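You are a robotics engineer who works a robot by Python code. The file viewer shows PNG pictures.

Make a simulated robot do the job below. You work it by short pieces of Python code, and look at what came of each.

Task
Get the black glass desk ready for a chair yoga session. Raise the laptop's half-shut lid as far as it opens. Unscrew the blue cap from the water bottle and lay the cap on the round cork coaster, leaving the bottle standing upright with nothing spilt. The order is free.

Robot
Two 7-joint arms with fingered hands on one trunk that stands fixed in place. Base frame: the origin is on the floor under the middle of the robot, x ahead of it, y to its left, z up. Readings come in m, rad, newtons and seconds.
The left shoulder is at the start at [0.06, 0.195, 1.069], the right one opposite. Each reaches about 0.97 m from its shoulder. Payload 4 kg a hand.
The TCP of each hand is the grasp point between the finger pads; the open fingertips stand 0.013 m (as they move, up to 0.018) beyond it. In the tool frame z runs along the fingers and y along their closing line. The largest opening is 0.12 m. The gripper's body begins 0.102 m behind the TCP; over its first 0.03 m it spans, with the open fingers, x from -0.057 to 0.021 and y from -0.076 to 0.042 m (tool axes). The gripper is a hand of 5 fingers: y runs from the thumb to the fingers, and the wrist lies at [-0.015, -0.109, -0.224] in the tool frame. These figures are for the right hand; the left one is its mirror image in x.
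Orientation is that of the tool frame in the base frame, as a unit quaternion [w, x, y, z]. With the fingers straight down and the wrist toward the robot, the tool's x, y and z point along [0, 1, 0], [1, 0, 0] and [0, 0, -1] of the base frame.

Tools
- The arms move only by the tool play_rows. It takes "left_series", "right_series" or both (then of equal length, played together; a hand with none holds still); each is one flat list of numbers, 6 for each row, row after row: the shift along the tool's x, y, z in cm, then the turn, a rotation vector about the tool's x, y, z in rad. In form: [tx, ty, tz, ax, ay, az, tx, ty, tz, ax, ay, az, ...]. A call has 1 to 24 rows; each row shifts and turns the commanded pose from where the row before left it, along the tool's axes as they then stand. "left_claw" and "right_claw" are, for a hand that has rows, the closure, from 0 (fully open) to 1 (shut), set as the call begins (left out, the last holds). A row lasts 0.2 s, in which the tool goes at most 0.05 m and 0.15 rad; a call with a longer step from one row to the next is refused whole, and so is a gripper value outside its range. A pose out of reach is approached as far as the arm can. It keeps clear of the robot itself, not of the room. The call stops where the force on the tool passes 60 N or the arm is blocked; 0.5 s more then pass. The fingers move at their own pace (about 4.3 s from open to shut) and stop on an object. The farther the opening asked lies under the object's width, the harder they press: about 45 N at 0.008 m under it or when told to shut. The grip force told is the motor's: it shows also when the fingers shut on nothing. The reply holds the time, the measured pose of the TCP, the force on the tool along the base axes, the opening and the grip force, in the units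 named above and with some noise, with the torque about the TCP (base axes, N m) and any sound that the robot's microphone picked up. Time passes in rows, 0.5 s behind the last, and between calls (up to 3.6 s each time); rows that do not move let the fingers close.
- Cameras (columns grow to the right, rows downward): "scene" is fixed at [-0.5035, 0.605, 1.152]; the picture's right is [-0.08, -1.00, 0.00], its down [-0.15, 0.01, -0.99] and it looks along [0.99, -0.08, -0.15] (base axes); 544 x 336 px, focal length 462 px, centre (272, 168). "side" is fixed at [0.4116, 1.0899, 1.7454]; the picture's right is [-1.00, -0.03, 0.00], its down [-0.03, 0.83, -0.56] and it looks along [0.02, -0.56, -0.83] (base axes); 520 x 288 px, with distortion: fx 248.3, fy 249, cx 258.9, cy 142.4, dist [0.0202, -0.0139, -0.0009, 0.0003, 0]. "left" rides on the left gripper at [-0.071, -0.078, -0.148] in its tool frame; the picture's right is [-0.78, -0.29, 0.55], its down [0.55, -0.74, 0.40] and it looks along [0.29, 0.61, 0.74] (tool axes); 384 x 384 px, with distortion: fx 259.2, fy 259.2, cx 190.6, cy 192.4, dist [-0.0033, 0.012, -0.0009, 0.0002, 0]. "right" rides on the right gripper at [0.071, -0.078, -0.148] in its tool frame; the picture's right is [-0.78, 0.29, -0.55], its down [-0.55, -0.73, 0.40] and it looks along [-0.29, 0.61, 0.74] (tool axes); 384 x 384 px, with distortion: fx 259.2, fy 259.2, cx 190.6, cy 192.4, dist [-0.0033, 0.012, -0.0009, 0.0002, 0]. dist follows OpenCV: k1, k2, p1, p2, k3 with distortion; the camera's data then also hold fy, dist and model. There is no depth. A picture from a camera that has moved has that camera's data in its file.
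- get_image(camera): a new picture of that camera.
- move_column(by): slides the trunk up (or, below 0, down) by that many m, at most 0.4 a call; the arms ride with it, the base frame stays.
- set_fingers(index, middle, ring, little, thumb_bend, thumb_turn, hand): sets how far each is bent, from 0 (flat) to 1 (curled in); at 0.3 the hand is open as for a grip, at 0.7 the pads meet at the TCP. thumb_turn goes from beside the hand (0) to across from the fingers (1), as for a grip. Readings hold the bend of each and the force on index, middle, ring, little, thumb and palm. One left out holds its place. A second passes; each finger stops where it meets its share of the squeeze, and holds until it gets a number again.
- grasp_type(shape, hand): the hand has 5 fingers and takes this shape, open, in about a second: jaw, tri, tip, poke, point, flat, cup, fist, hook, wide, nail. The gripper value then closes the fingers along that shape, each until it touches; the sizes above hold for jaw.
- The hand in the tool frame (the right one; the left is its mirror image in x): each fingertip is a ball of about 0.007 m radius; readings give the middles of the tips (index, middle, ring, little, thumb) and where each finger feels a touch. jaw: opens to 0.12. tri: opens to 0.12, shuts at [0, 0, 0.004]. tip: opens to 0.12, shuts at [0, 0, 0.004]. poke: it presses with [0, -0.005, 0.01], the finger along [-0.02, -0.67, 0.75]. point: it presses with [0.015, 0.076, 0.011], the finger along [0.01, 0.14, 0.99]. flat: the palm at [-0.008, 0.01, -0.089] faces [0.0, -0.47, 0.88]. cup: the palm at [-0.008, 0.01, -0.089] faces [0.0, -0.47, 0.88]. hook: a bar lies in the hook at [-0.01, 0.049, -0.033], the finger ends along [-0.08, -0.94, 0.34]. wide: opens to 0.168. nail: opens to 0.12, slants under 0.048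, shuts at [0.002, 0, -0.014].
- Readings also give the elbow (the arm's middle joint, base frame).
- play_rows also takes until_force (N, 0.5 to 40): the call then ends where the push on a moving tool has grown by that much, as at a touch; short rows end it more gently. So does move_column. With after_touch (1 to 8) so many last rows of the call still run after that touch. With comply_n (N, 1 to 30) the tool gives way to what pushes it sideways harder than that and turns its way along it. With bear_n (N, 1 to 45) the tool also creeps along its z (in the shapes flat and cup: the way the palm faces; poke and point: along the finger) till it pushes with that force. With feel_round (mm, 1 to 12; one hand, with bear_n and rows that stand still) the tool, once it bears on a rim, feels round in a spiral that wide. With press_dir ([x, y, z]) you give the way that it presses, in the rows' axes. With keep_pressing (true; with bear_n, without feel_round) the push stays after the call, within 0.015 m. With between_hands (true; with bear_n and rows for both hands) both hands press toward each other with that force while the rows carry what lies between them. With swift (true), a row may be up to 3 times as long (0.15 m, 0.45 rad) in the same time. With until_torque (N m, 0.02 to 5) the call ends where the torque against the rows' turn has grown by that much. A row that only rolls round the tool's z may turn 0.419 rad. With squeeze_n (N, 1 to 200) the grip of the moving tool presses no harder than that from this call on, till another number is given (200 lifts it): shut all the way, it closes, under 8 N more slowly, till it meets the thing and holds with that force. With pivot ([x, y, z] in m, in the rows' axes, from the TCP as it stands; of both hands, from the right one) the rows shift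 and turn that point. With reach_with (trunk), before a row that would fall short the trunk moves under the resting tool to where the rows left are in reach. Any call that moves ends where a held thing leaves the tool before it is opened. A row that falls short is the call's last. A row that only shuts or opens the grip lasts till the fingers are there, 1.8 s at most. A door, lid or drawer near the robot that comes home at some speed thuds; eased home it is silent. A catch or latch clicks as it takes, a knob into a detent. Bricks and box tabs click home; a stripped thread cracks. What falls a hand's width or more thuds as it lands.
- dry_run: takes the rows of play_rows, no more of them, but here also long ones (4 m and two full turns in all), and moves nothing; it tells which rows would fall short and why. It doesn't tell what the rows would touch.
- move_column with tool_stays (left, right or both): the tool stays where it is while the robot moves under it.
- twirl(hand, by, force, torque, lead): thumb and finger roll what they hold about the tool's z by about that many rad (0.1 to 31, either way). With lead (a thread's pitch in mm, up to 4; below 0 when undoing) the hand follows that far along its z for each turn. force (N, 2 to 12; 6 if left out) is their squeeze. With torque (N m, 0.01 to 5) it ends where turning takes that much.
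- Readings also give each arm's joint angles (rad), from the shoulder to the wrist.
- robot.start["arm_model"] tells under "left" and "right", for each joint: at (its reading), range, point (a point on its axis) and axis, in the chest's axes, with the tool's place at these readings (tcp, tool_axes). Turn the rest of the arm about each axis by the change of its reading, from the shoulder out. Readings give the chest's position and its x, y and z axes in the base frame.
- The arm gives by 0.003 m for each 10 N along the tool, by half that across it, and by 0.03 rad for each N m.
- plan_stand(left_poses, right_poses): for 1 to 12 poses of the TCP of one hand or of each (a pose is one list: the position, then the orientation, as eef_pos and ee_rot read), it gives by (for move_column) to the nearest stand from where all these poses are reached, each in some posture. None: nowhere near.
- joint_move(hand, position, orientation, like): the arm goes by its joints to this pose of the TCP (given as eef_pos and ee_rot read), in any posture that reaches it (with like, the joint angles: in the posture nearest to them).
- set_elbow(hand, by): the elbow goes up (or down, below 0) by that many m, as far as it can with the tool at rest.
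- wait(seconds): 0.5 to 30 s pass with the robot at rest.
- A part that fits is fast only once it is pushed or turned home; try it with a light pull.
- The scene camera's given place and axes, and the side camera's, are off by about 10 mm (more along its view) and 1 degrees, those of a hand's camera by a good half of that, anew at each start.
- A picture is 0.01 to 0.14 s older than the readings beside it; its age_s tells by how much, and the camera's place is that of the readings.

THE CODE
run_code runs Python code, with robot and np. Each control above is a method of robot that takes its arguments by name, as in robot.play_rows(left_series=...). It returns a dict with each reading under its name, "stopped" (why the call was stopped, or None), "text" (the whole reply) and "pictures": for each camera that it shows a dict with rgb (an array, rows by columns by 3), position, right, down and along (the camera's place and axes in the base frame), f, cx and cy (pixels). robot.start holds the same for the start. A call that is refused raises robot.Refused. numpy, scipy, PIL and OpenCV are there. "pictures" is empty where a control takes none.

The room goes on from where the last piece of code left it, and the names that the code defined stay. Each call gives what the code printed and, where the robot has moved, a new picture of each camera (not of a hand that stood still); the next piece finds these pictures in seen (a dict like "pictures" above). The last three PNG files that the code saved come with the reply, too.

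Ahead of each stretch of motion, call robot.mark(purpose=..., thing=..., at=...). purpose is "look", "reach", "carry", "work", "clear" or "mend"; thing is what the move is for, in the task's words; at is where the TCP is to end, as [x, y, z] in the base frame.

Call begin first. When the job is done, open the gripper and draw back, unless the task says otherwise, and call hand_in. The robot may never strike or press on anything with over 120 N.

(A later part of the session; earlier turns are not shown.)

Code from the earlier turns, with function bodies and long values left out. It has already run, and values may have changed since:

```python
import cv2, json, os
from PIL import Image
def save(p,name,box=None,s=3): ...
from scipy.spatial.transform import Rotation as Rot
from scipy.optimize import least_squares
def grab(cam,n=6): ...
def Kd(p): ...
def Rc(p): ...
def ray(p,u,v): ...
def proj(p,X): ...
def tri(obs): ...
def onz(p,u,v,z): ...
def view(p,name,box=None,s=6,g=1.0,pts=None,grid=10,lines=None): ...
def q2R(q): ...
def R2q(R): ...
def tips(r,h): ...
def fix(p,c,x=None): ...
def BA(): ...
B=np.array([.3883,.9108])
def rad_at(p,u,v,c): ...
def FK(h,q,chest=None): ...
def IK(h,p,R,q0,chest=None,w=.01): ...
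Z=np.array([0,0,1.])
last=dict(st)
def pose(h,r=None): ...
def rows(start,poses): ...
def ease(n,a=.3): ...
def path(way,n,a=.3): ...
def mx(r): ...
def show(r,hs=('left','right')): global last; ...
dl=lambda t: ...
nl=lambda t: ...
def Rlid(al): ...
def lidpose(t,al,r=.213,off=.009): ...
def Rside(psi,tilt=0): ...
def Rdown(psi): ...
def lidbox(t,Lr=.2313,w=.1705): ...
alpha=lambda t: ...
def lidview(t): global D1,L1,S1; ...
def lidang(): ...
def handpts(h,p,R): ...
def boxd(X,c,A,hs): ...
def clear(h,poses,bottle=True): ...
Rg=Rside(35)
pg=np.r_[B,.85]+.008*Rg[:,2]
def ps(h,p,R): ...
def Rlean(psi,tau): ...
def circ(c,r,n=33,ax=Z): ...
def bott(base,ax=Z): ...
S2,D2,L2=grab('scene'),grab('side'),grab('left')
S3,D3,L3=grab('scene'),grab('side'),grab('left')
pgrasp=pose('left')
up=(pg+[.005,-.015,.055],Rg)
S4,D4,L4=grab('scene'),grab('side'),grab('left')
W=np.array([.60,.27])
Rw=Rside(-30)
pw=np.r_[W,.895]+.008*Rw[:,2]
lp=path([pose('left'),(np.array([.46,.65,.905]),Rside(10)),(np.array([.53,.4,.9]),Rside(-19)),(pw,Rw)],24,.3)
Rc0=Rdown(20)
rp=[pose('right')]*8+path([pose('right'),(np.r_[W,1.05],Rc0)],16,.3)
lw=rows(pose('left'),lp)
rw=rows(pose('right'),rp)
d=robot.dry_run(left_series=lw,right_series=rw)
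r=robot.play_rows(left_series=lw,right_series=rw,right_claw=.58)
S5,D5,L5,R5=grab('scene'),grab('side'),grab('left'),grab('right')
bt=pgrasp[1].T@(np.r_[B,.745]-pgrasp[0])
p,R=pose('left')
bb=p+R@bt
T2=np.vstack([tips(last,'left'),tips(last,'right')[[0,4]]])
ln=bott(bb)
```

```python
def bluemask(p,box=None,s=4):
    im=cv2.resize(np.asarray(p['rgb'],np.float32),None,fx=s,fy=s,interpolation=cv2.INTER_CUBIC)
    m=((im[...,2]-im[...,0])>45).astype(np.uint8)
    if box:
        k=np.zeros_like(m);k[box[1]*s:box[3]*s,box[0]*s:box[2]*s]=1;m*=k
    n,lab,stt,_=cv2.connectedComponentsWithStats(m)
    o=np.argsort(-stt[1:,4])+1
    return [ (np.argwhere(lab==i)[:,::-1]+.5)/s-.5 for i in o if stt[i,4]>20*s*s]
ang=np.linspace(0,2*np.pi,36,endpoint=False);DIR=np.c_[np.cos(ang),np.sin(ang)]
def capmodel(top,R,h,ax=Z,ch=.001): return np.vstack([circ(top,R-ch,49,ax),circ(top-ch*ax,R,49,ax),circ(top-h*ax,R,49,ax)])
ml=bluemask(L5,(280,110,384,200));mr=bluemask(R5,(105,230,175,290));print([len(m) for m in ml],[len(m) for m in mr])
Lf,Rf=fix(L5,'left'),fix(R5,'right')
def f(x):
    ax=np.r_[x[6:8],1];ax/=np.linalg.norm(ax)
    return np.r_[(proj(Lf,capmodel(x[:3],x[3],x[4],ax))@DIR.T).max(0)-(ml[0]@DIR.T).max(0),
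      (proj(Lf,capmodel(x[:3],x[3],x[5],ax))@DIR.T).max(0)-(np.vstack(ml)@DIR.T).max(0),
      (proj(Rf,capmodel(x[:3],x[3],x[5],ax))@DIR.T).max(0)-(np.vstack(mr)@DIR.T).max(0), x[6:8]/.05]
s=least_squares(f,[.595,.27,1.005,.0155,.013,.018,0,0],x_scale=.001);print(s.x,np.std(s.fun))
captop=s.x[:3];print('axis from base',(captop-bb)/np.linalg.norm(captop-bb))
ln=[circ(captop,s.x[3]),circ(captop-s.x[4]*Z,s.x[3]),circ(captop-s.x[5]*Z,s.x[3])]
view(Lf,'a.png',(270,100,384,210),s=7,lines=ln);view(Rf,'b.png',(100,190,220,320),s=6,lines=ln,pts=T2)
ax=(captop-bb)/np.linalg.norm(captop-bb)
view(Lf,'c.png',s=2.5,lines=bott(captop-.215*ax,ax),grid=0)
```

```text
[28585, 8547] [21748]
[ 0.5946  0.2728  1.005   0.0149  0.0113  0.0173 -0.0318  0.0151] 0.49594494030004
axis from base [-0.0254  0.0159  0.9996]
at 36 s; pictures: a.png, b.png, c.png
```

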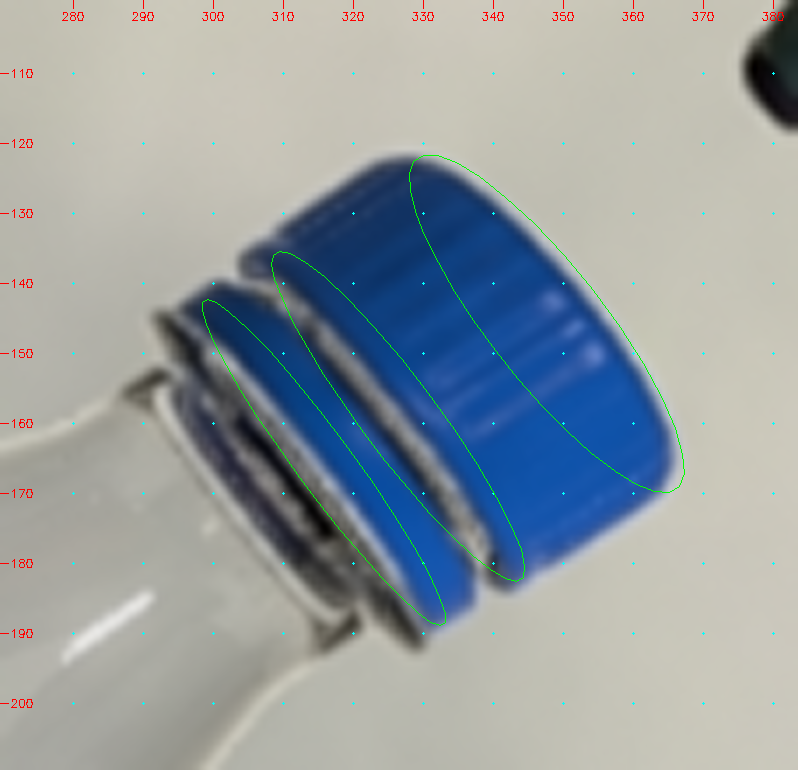

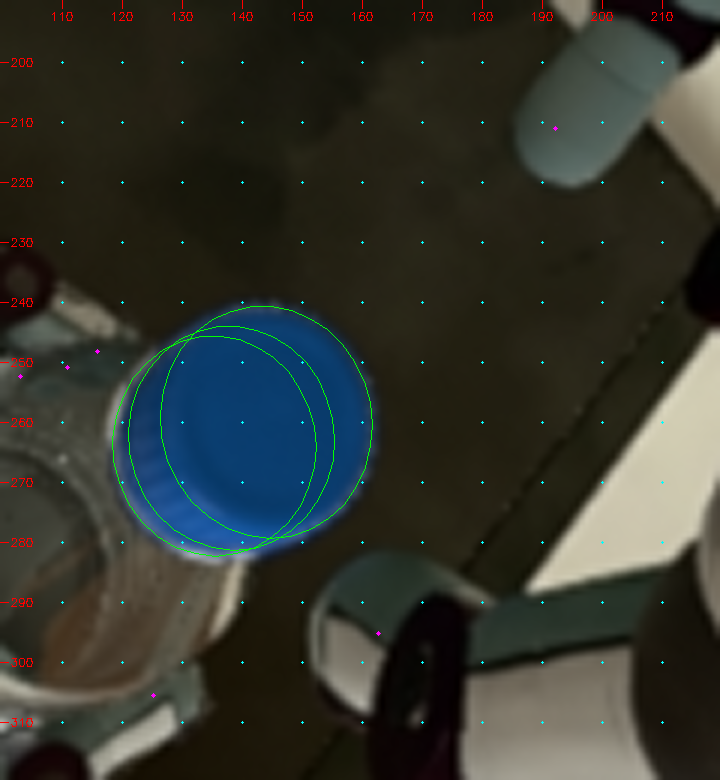

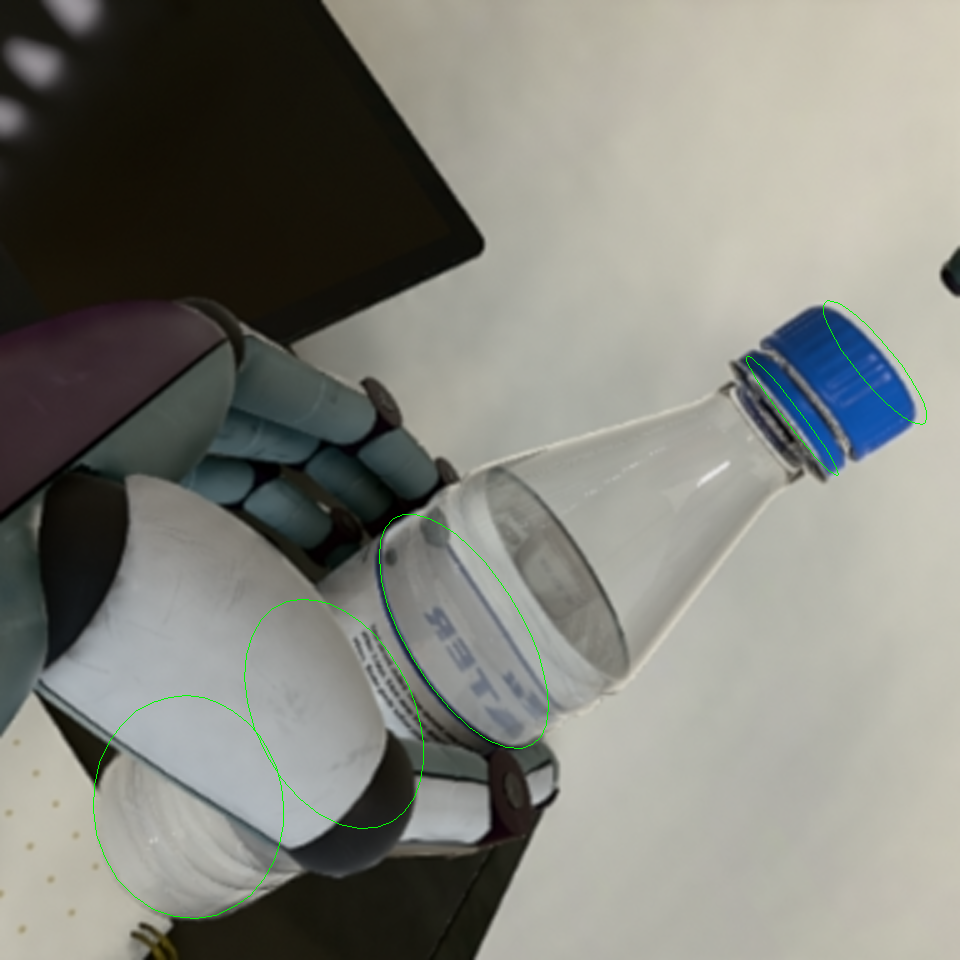

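```python
axb=np.array([-.02,.012,1]);axb/=np.linalg.norm(axb)
Rt=Rot.from_rotvec(np.cross(Z,axb)).as_matrix()
Rcap=Rt@Rdown(0);pc=captop-.0008*axb
rw=rows(pose('right'),path([pose('right'),(pc+.02*axb,Rt@Rdown(5)),(pc,Rcap)],8));print(mx(rw))
print(robot.dry_run(right_series=rw+[0,0,0,0,0,-.2]*8)['text'])
d=robot.dry_run(right_series=rw);assert d['text'].startswith('every row is in reach')
robot.mark(purpose='reach',thing="blue cap",at=pc.tolist())
r=robot.play_rows(right_series=rw);show(r,['right']);print(pc)
def capview(ln=None):
    global L6,R6
    L6,R6=grab('left'),grab('right')
    T2=tips(last,'right')[[0,4]]
    view(fix(L6,'left'),'a.png',(244,70,384,240),s=5,g=.7,pts=T2,lines=ln)
    view(fix(R6,'right'),'b.png',(110,180,250,330),s=5,g=.7,pts=T2,lines=ln)
capview([circ(captop,.015),circ(captop-.012*axb,.015)])
```

```text
(np.float64(1.09), np.float64(0.055), 8)
right hand would fall short: row 14, 15, 16 (row 14: joint 7 at its end (1 is at the shoulder); short by 0.0 m and 0.244 rad; another posture of the arm reaches the last pose; with reach_with the robot looks for a place from which the rows are in reach)
right fingertips at the last pose, as now bent (base frame): [[0.594, 0.305, 0.999], [0.603, 0.267, 1.06], [0.618, 0.265, 1.071], [0.631, 0.264, 1.078], [0.596, 0.24, 1.0]]
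clock: 38.4
right_eef_pos: [0.5954, 0.2726, 1.0048]
right_ee_rot: [0.012, 0.705, 0.709, 0.007]
right_wrist_force: [0.8, 0.5, 0.3]
right_torque: [-0.04, 0.01, -0.04]
right_grip_width: 0.0501
right_finger_force: 0.1
right_shape: tip
right_bend: [0.53, 0.93, 0.95, 0.96, 0.54, 1.0]
right_finger forces: [0.1, 0.0, 0.0, 0.1, 0.0, 0.1]
right_fingertips: [[0.0, 0.032, 0.0054], [-0.0091, -0.0074, -0.0571], [-0.0235, -0.0105, -0.0661], [-0.0369, -0.011, -0.0724], [0.0002, -0.0333, 0.0032]]
right_joint angles: [-0.798, 1.012, -0.03, 1.0, 2.321, -0.988, -2.065]
right_elbow: [0.2812, -0.0313, 1.292]
right joints allow a turn about the tool's z of: [0.698, -0.873]
trunk travel left (down, up): [-0.49, 0.1]
chest position: [0.0027, 0.0028, 1.0692]
[0.5946 0.2728 1.0042]
at 38 s; pictures: scene, right, side, a.png, b.png
```

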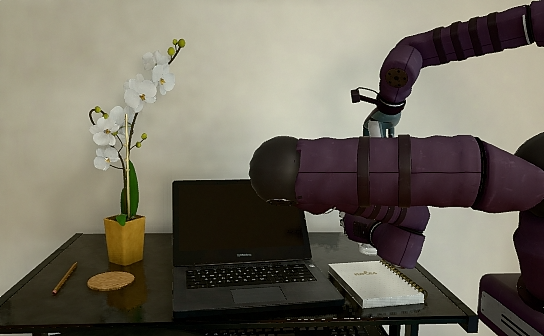

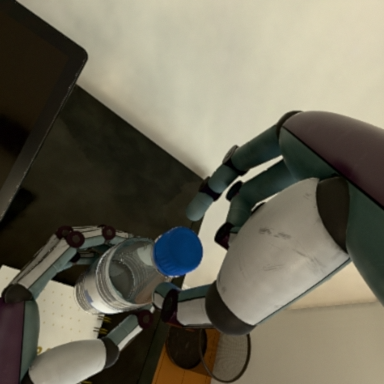

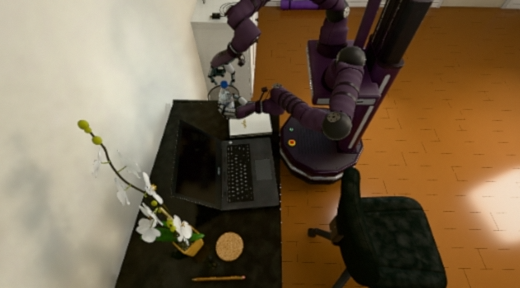

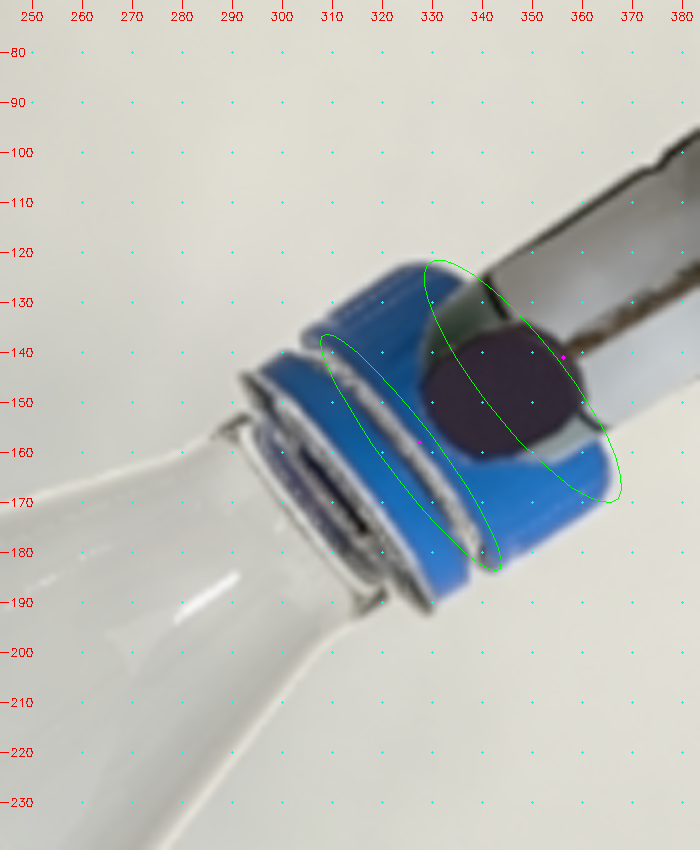

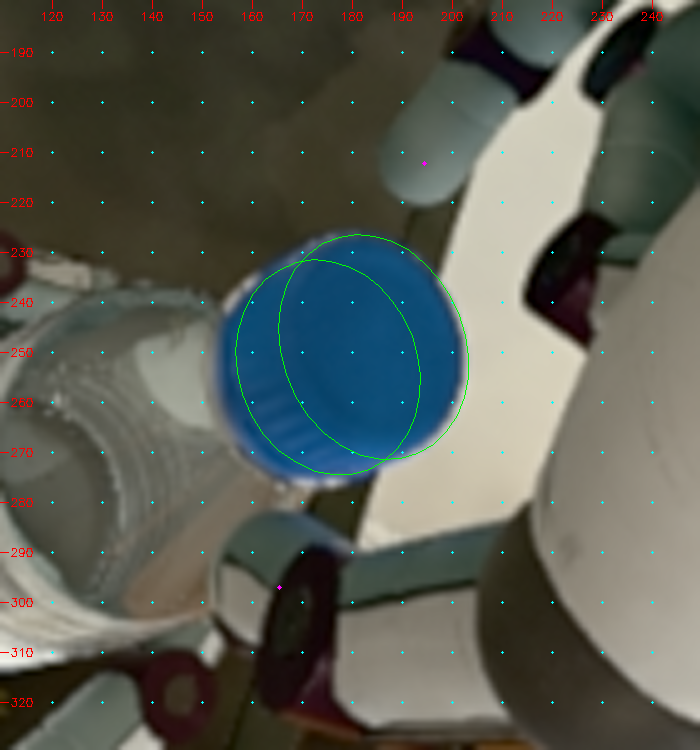

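```python
robot.mark(purpose='work',thing="blue cap",at=pc.tolist())
r=robot.play_rows(right_series=[0.]*12,right_claw=1.0,squeeze_n=35);show(r)
La,Ra=grab('left'),grab('right')
ok=r['stopped'] is None and .02<r['right_grip_width']<.035
if ok:
    rw=[]
    for a in (.04,.08,.1,.1,.1,.1,.06): rw+=[0,0,-a/6.283*.27,0,0,-a]
    r=robot.play_rows(right_series=rw,until_torque=1.0);show(r)
Lb,Rb=grab('left'),grab('right')
Image.fromarray(np.vstack([np.hstack([La['rgb'],Ra['rgb']]),np.hstack([Lb['rgb'],Rb['rgb']])]).astype(np.uint8)).resize((1536,1536),Image.BICUBIC).save('a.png')
```

```text
clock: 40.7
left_eef_pos: [0.6076, 0.2666, 0.8963]
left_ee_rot: [0.684, 0.181, 0.683, -0.182]
left_wrist_force: [0.7, 1.5, -2.8]
left_mean force: [0.04, 0.12, -3.67]
left_torque: [-0.08, 0.08, 0.06]
left_grip_width: 0.045
left_finger_force: 20.5
left_shape: jaw
left_bend: [0.56, 0.56, 0.55, 0.56, 0.54, 1.0]
left_finger forces: [11.4, 7.1, 2.6, 1.7, 22.6, 0.0]
left_fingertips: [[-0.0049, 0.0282, 0.005], [0.0112, 0.0287, 0.0044], [0.0283, 0.0303, 0.0001], [0.0424, 0.0312, -0.0157], [0.0004, -0.0351, 0.0041]]
left_touch: [[-0.005, 0.0235, 0.0026], [0.0106, 0.0236, 0.0027], [0.0278, 0.0259, -0.002], [0.043, 0.0257, -0.0137], [0.0002, -0.0306, 0.0018]]
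left_joint angles: [-1.778, -1.215, -2.065, 2.381, -0.429, -1.194, 0.321]
left_elbow: [0.1628, 0.5348, 1.0581]
right_eef_pos: [0.5954, 0.2724, 1.0044]
right_ee_rot: [0.012, 0.706, 0.708, 0.007]
right_wrist_force: [0.1, -0.3, -0.2]
right_mean force: [-0.2, -0.03, 0.0]
right_torque: [0.0, -0.02, -0.06]
right_grip_width: 0.0222
right_finger_force: 35.5
right_shape: tip
right_bend: [0.62, 1.0, 1.0, 1.0, 0.61, 1.0]
right_finger forces: [30.9, 0.0, 0.0, 0.1, 31.5, 0.0]
right_fingertips: [[0.0004, 0.0199, 0.0045], [-0.0083, -0.0057, -0.0696], [-0.0239, -0.007, -0.0773], [-0.037, -0.0082, -0.0828], [0.001, -0.0193, 0.0028]]
right_touch: [[0.0006, 0.0163, 0.0039], -, -, -, [0.0013, -0.015, 0.0033]]
right_joint angles: [-0.799, 1.014, -0.031, 1.0, 2.32, -0.99, -2.061]
right_elbow: [0.2812, -0.0313, 1.292]
right joints allow a turn about the tool's z of: [0.698, -0.873]
trunk travel left (down, up): [-0.49, 0.1]
chest position: [0.0027, 0.0028, 1.0692]
clock: 43.8
left_eef_pos: [0.6084, 0.2662, 0.895]
left_ee_rot: [0.683, 0.181, 0.685, -0.18]
left_wrist_force: [0.4, -1.3, 0.0]
left_torque: [-0.01, 0.07, 0.23]
left_grip_width: 0.0281
left_finger_force: 20.1
left_shape: jaw
left_bend: [0.64, 0.66, 0.59, 0.58, 0.6, 1.0]
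left_finger forces: [10.5, 0.1, 0.0, 2.5, 14.6, 0.0]
left_fingertips: [[-0.0064, 0.0177, 0.0026], [0.0105, 0.0156, 0.0014], [0.0265, 0.0251, -0.0011], [0.0433, 0.0294, -0.0148], [0.001, -0.0133, 0.0002]]
left_touch: [[-0.0086, 0.0323, -0.0231], -, -, [0.0488, 0.0299, -0.0715], [0.001, -0.0269, -0.0352]]
left_joint angles: [-1.782, -1.215, -2.063, 2.382, -0.424, -1.199, 0.314]
left_elbow: [0.1644, 0.5328, 1.0595]
right_eef_pos: [0.5938, 0.2744, 1.0032]
right_ee_rot: [0.013, 0.477, 0.879, 0.004]
right_wrist_force: [-1.4, 1.0, -0.9]
right_torque: [0.08, -0.01, -0.2]
right_grip_width: 0.0234
right_finger_force: 34.9
right_shape: tip
right_bend: [0.62, 1.0, 1.0, 1.0, 0.63, 1.0]
right_finger forces: [27.4, 0.0, 0.0, 0.1, 27.7, 0.0]
right_fingertips: [[0.0023, 0.0205, 0.004], [-0.0083, -0.005, -0.0698], [-0.025, -0.0061, -0.0782], [-0.0381, -0.0072, -0.084], [-0.0115, -0.0155, 0.0027]]
right_touch: [[0.0017, 0.017, 0.0044], -, -, -, [-0.009, -0.0116, 0.0015]]
right_joint angles: [-0.56, 0.948, 0.225, 1.129, 2.382, -0.73, -2.683]
right_elbow: [0.3137, -0.0956, 1.2898]
right joints allow a turn about the tool's z of: [1.222, -0.175]
trunk travel left (down, up): [-0.49, 0.1]
chest position: [0.0027, 0.0026, 1.0688]
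at 44 s; pictures: scene, right, left, side, a.png
```

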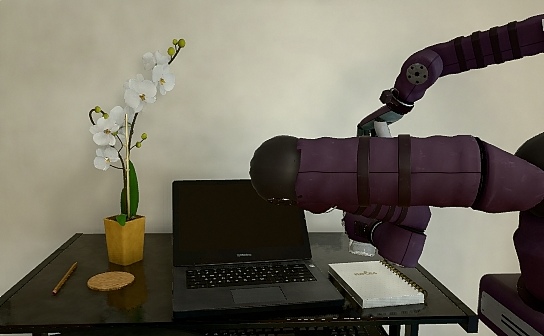

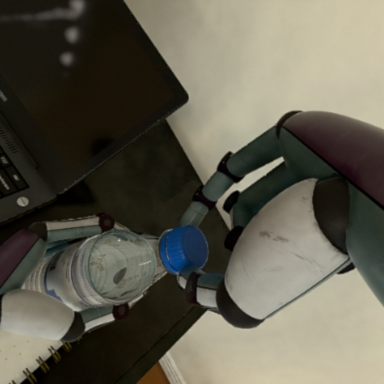

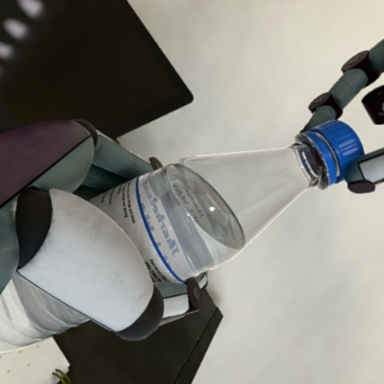

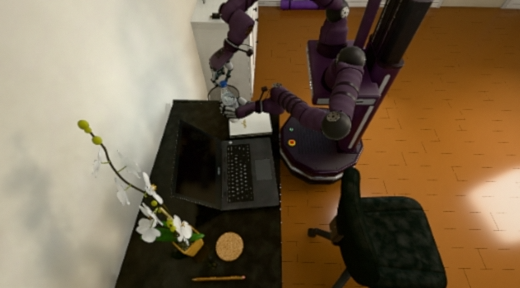

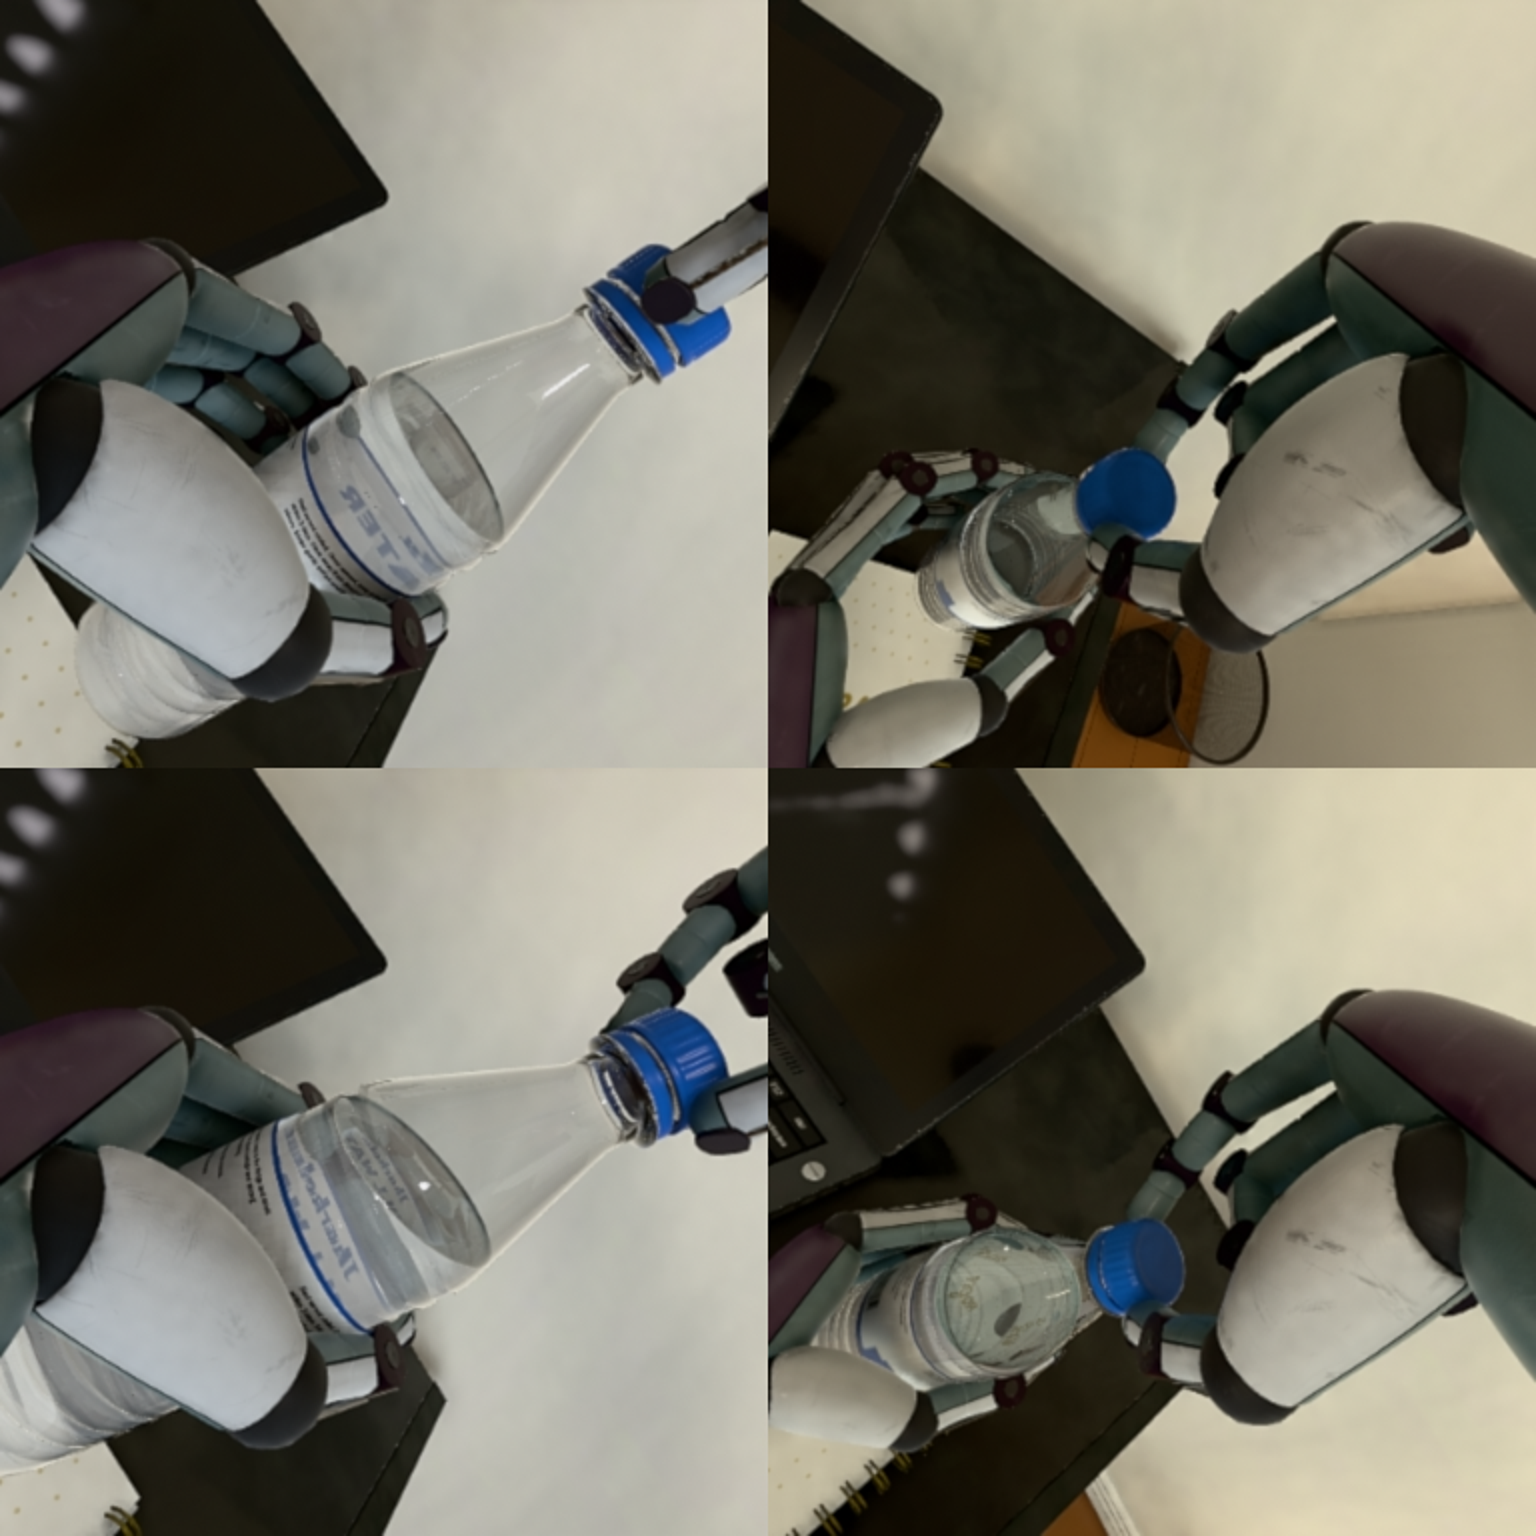

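```python
robot.mark(purpose='mend',thing="water bottle",at=pw.tolist())
r=robot.wait(seconds=.5);show(r)
S7,D7,L7,R7=grab('scene'),grab('side'),grab('left'),grab('right')
T2=np.vstack([tips(last,'left'),tips(last,'right')[[0,4]]])
view(fix(L7,'left'),'a.png',s=3,g=.7,pts=T2,grid=20)
view(fix(R7,'right'),'b.png',(0,150,260,384),s=5,g=.7,pts=T2,grid=20)
view(fix(D7,'side'),'c.png',(180,30,290,140),s=8,g=.7,pts=T2)
```

```text
clock: 44.3
left_eef_pos: [0.6086, 0.2664, 0.8947]
left_ee_rot: [0.683, 0.181, 0.684, -0.182]
left_wrist_force: [1.4, -0.2, -2.0]
left_mean force: [1.97, -1.36, -1.09]
left_torque: [-0.05, 0.04, 0.08]
left_grip_width: 0.0236
left_finger_force: 19.9
left_shape: jaw
left_bend: [0.65, 0.69, 0.61, 0.59, 0.6, 1.0]
left_finger forces: [13.9, 0.0, 0.0, 3.3, 17.6, 0.1]
left_fingertips: [[-0.0056, 0.0159, 0.0026], [0.0112, 0.0101, 0.0016], [0.0265, 0.0221, -0.0011], [0.0422, 0.0266, -0.0148], [0.0009, -0.0145, 0.0006]]
left_touch: [[-0.0095, 0.0317, -0.023], -, -, [0.0487, 0.0305, -0.0706], [0.0015, -0.027, -0.0345]]
left_joint angles: [-1.782, -1.215, -2.065, 2.381, -0.428, -1.196, 0.316]
left_elbow: [0.1635, 0.5331, 1.0569]
right_eef_pos: [0.5941, 0.2739, 1.003]
right_ee_rot: [0.013, 0.475, 0.88, 0.002]
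right_wrist_force: [-0.8, 1.1, -0.3]
right_mean force: [-1.47, 1.1, -0.22]
right_torque: [-0.01, 0.04, -0.05]
right_grip_width: 0.0233
right_finger_force: 34.9
right_shape: tip
right_bend: [0.62, 1.0, 1.0, 1.0, 0.63, 1.0]
right_finger forces: [28.9, 0.1, 0.0, 0.0, 28.9, 0.0]
right_fingertips: [[0.002, 0.0209, 0.0037], [-0.0083, -0.005, -0.0698], [-0.025, -0.0061, -0.0782], [-0.0381, -0.0072, -0.084], [-0.0092, -0.0168, 0.0021]]
right_touch: [[-0.0002, 0.0167, 0.0036], -, -, -, [-0.0071, -0.013, 0.0022]]
right_joint angles: [-0.557, 0.946, 0.229, 1.131, 2.384, -0.73, -2.691]
right_elbow: [0.3141, -0.0979, 1.292]
trunk travel left (down, up): [-0.49, 0.1]
chest position: [0.0028, 0.0026, 1.0688]
at 44 s; pictures: scene, left, side, a.png, b.png, c.png
```

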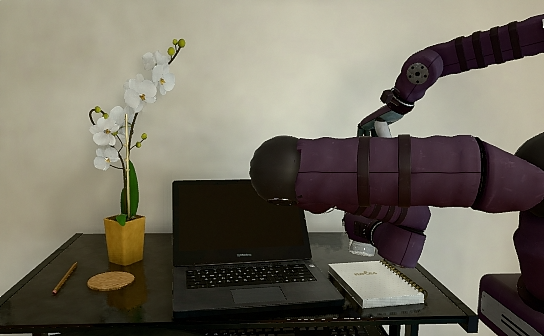

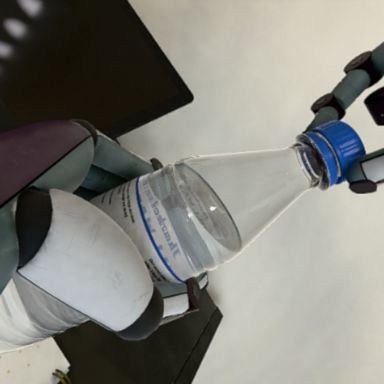

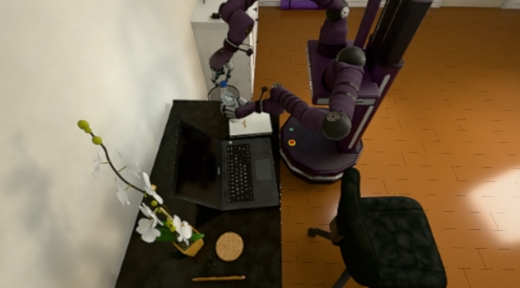

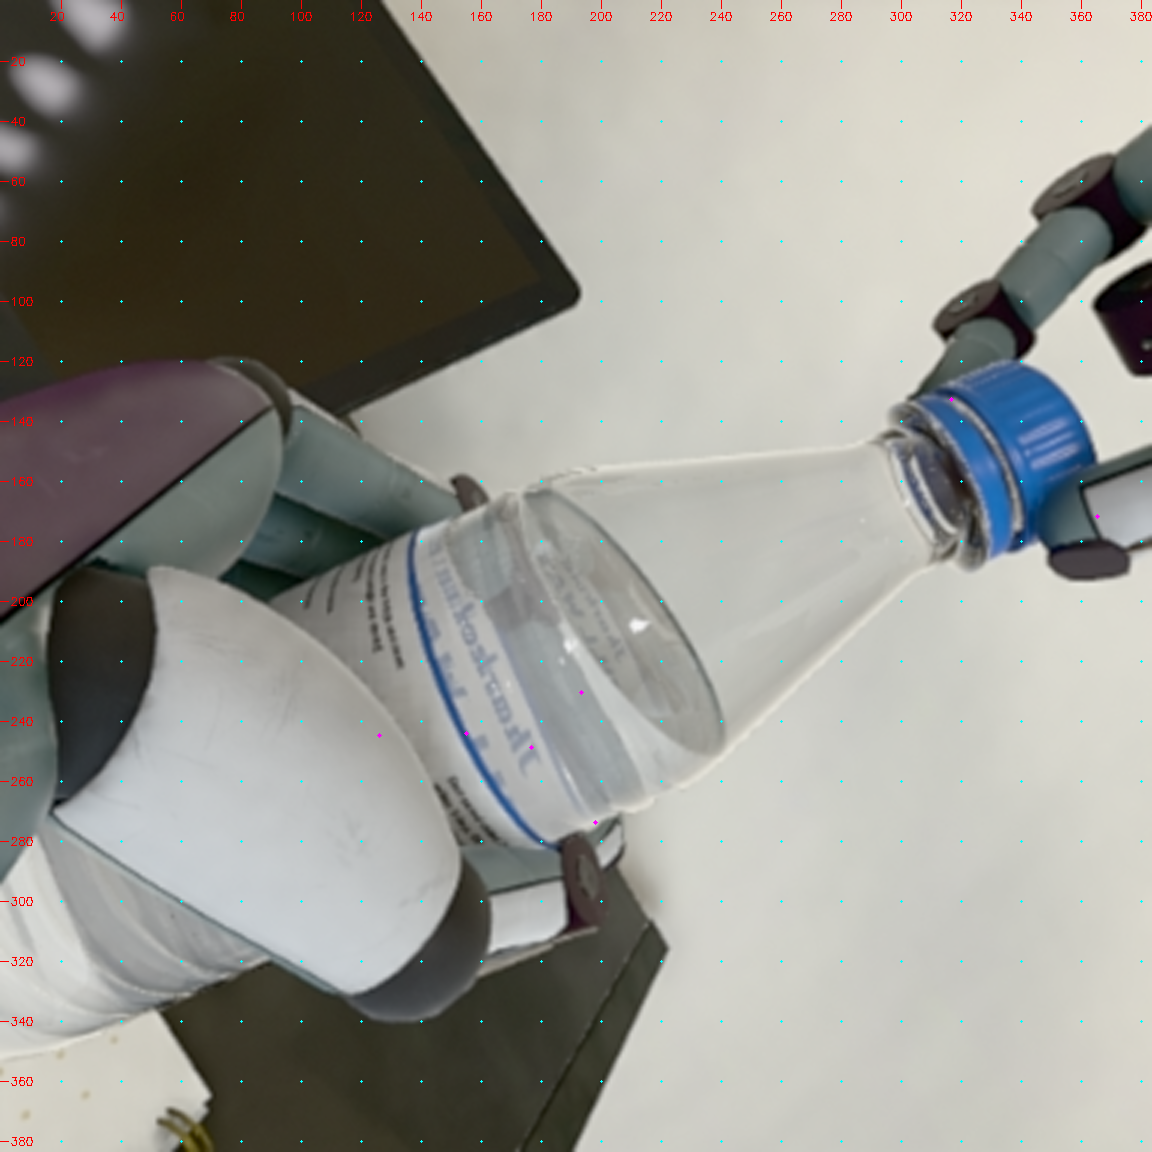

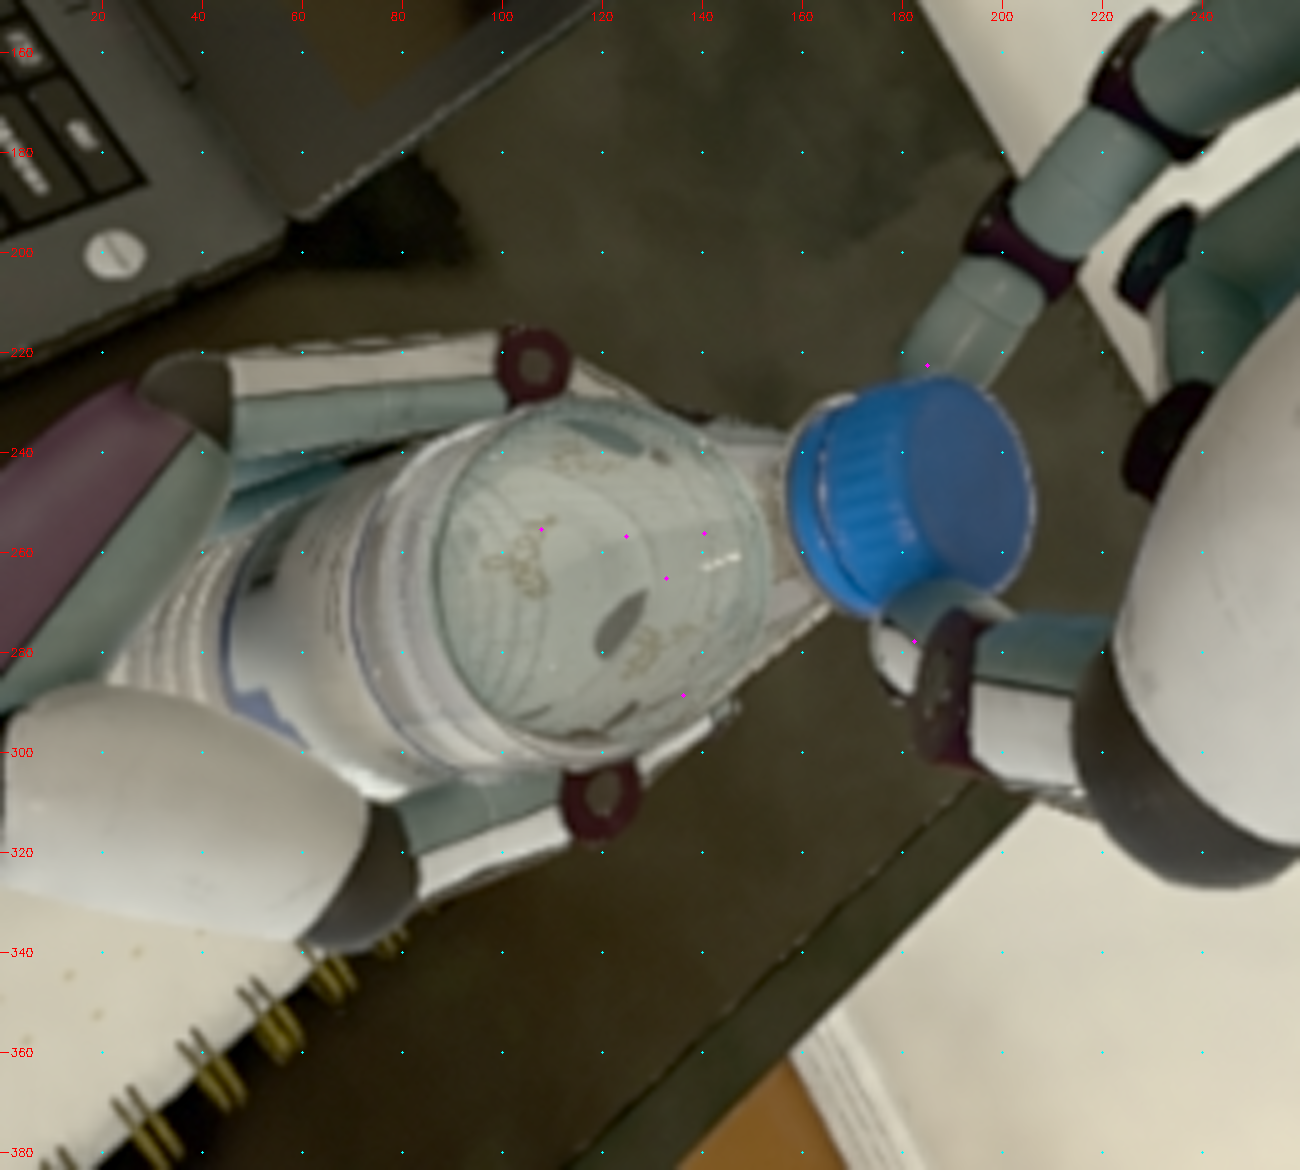

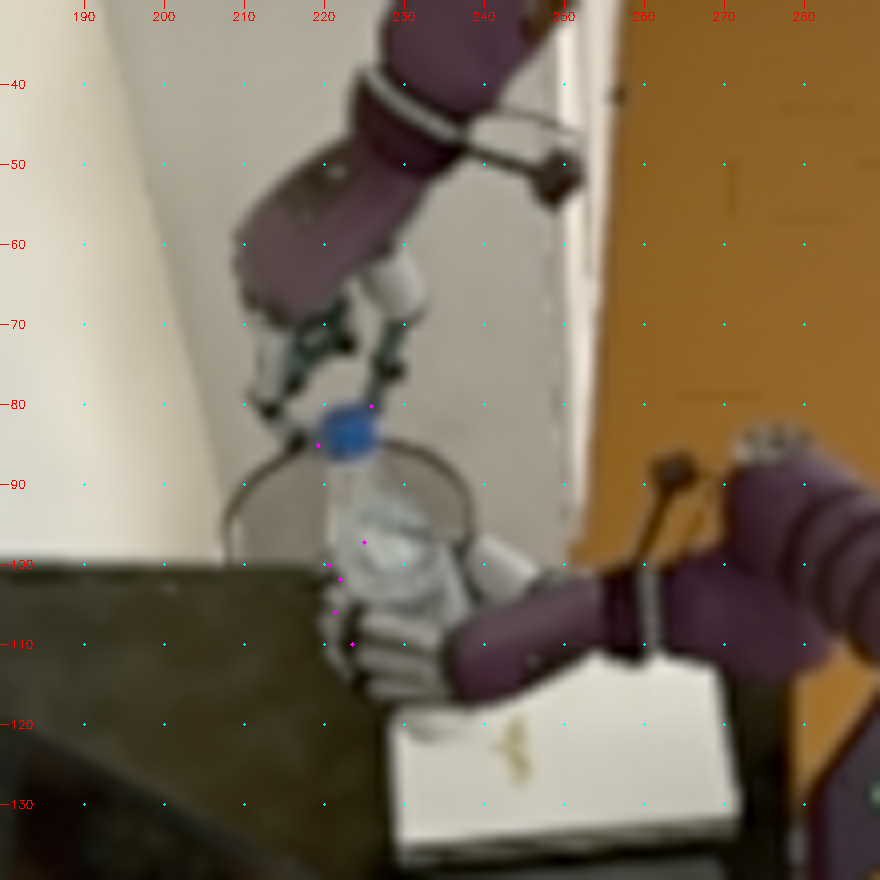

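```python
Lf,Rf=fix(L7,'left'),fix(R7,'right')
def dcurve(p,curve,uv):
    q=proj(p,curve);return np.array([np.min(np.linalg.norm(q-u,axis=1)) for u in uv])
lt=[(137.5,178),(136.5,190),(139,205),(144,222),(152,240),(162,258),(172,272),(183,282)]
rt=[(76,244),(72,255),(70.5,268),(72,280),(77,292),(85,301)];rb=[(54,256),(47,266),(45,277),(46,286)]
ml=np.vstack(bluemask(L7,(290,110,384,200)));mr=np.vstack(bluemask(R7,(150,215,215,280)))
def f(x):
    ax=np.r_[x[3:5],1];ax/=np.linalg.norm(ax);top=x[:3]
    return np.r_[(proj(Lf,capmodel(top,.0149,.0173,ax))@DIR.T).max(0)-(ml@DIR.T).max(0),(proj(Rf,capmodel(top,.0149,.0173,ax))@DIR.T).max(0)-(mr@DIR.T).max(0),
     dcurve(Lf,circ(top-x[5]*ax,.0328,721,ax),lt),dcurve(Rf,circ(top-x[5]*ax,.0328,721,ax),rt),dcurve(Rf,circ(top-x[6]*ax,.0328,721,ax),rb)]
s=least_squares(f,[.596,.272,1.005,.26,-.15,.106,.153],x_scale=[.001]*3+[.01]*2+[.001]*2,loss='soft_l1',diff_step=1e-4);print(s.x,np.std(s.fun))
top7=s.x[:3];ax7=np.r_[s.x[3:5],1];ax7/=np.linalg.norm(ax7)
p,R=pose('left');print('tilt',np.degrees(np.arccos(ax7[2])),'axis in tool',R.T@ax7,'top in tool',R.T@(top7-p))
for xx in (-.005,.049):
    t0=R.T@(top7-p);a=R.T@ax7;print(t0+a*(xx-t0[0])/a[0])
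ln=bott(top7-.215*ax7,ax7)
view(Lf,'a.png',s=2.5,lines=ln,grid=0)
def unwrap(pc_,top,ax):
    Rt=Rot.from_rotvec(np.cross(Z,ax)/max(np.linalg.norm(np.cross(Z,ax)),1e-9)*np.arccos(ax[2])).as_matrix()
    th=np.radians(np.arange(0,360,.3));hh=np.arange(.085,.17,.0003)
    TH,HH=np.meshgrid(th,hh);N=np.stack([np.cos(TH),np.sin(TH),0*TH],-1)@Rt.T
    X=top-HH[...,None]*ax+.0328*N
    uv=proj(pc_,X.reshape(-1,3)).reshape(*TH.shape,2).astype(np.float32)
    im=cv2.remap(np.asarray(pc_['rgb'],np.float32),uv[...,0],uv[...,1],cv2.INTER_CUBIC)
    im*=(((pc_['position']-X)*N).sum(-1)>0)[...,None]
    im=np.clip(im,0,255).astype(np.uint8)
    for a in range(0,360,20): cv2.putText(im,'|%d'%a,(int(a/.3)-2,12),0,.4,(255,0,0),1)
    return im
Image.fromarray(np.vstack([unwrap(fix(L2,'left'),np.r_[B,.96],Z),unwrap(fix(R5,'right'),captop,axb),unwrap(fix(L5,'left'),captop,axb),unwrap(Rf,top7,ax7),unwrap(Lf,top7,ax7)])).save('b.png')
view(fix(S7,'scene'),'c.png',(310,190,450,320),s=7,g=.7,lines=ln)
```

```text
[ 0.6004  0.2713  1.0054  0.1745 -0.155   0.1063  0.1571] 2.2871294033205753
tilt 13.137319125672184 axis in tool [-0.974  -0.0484  0.2215] top in tool [-0.1107 -0.0001 -0.0097]
[-0.005   0.0052 -0.0337]
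[ 0.049   0.0079 -0.046 ]
at 44 s; pictures: a.png, b.png, c.png
```

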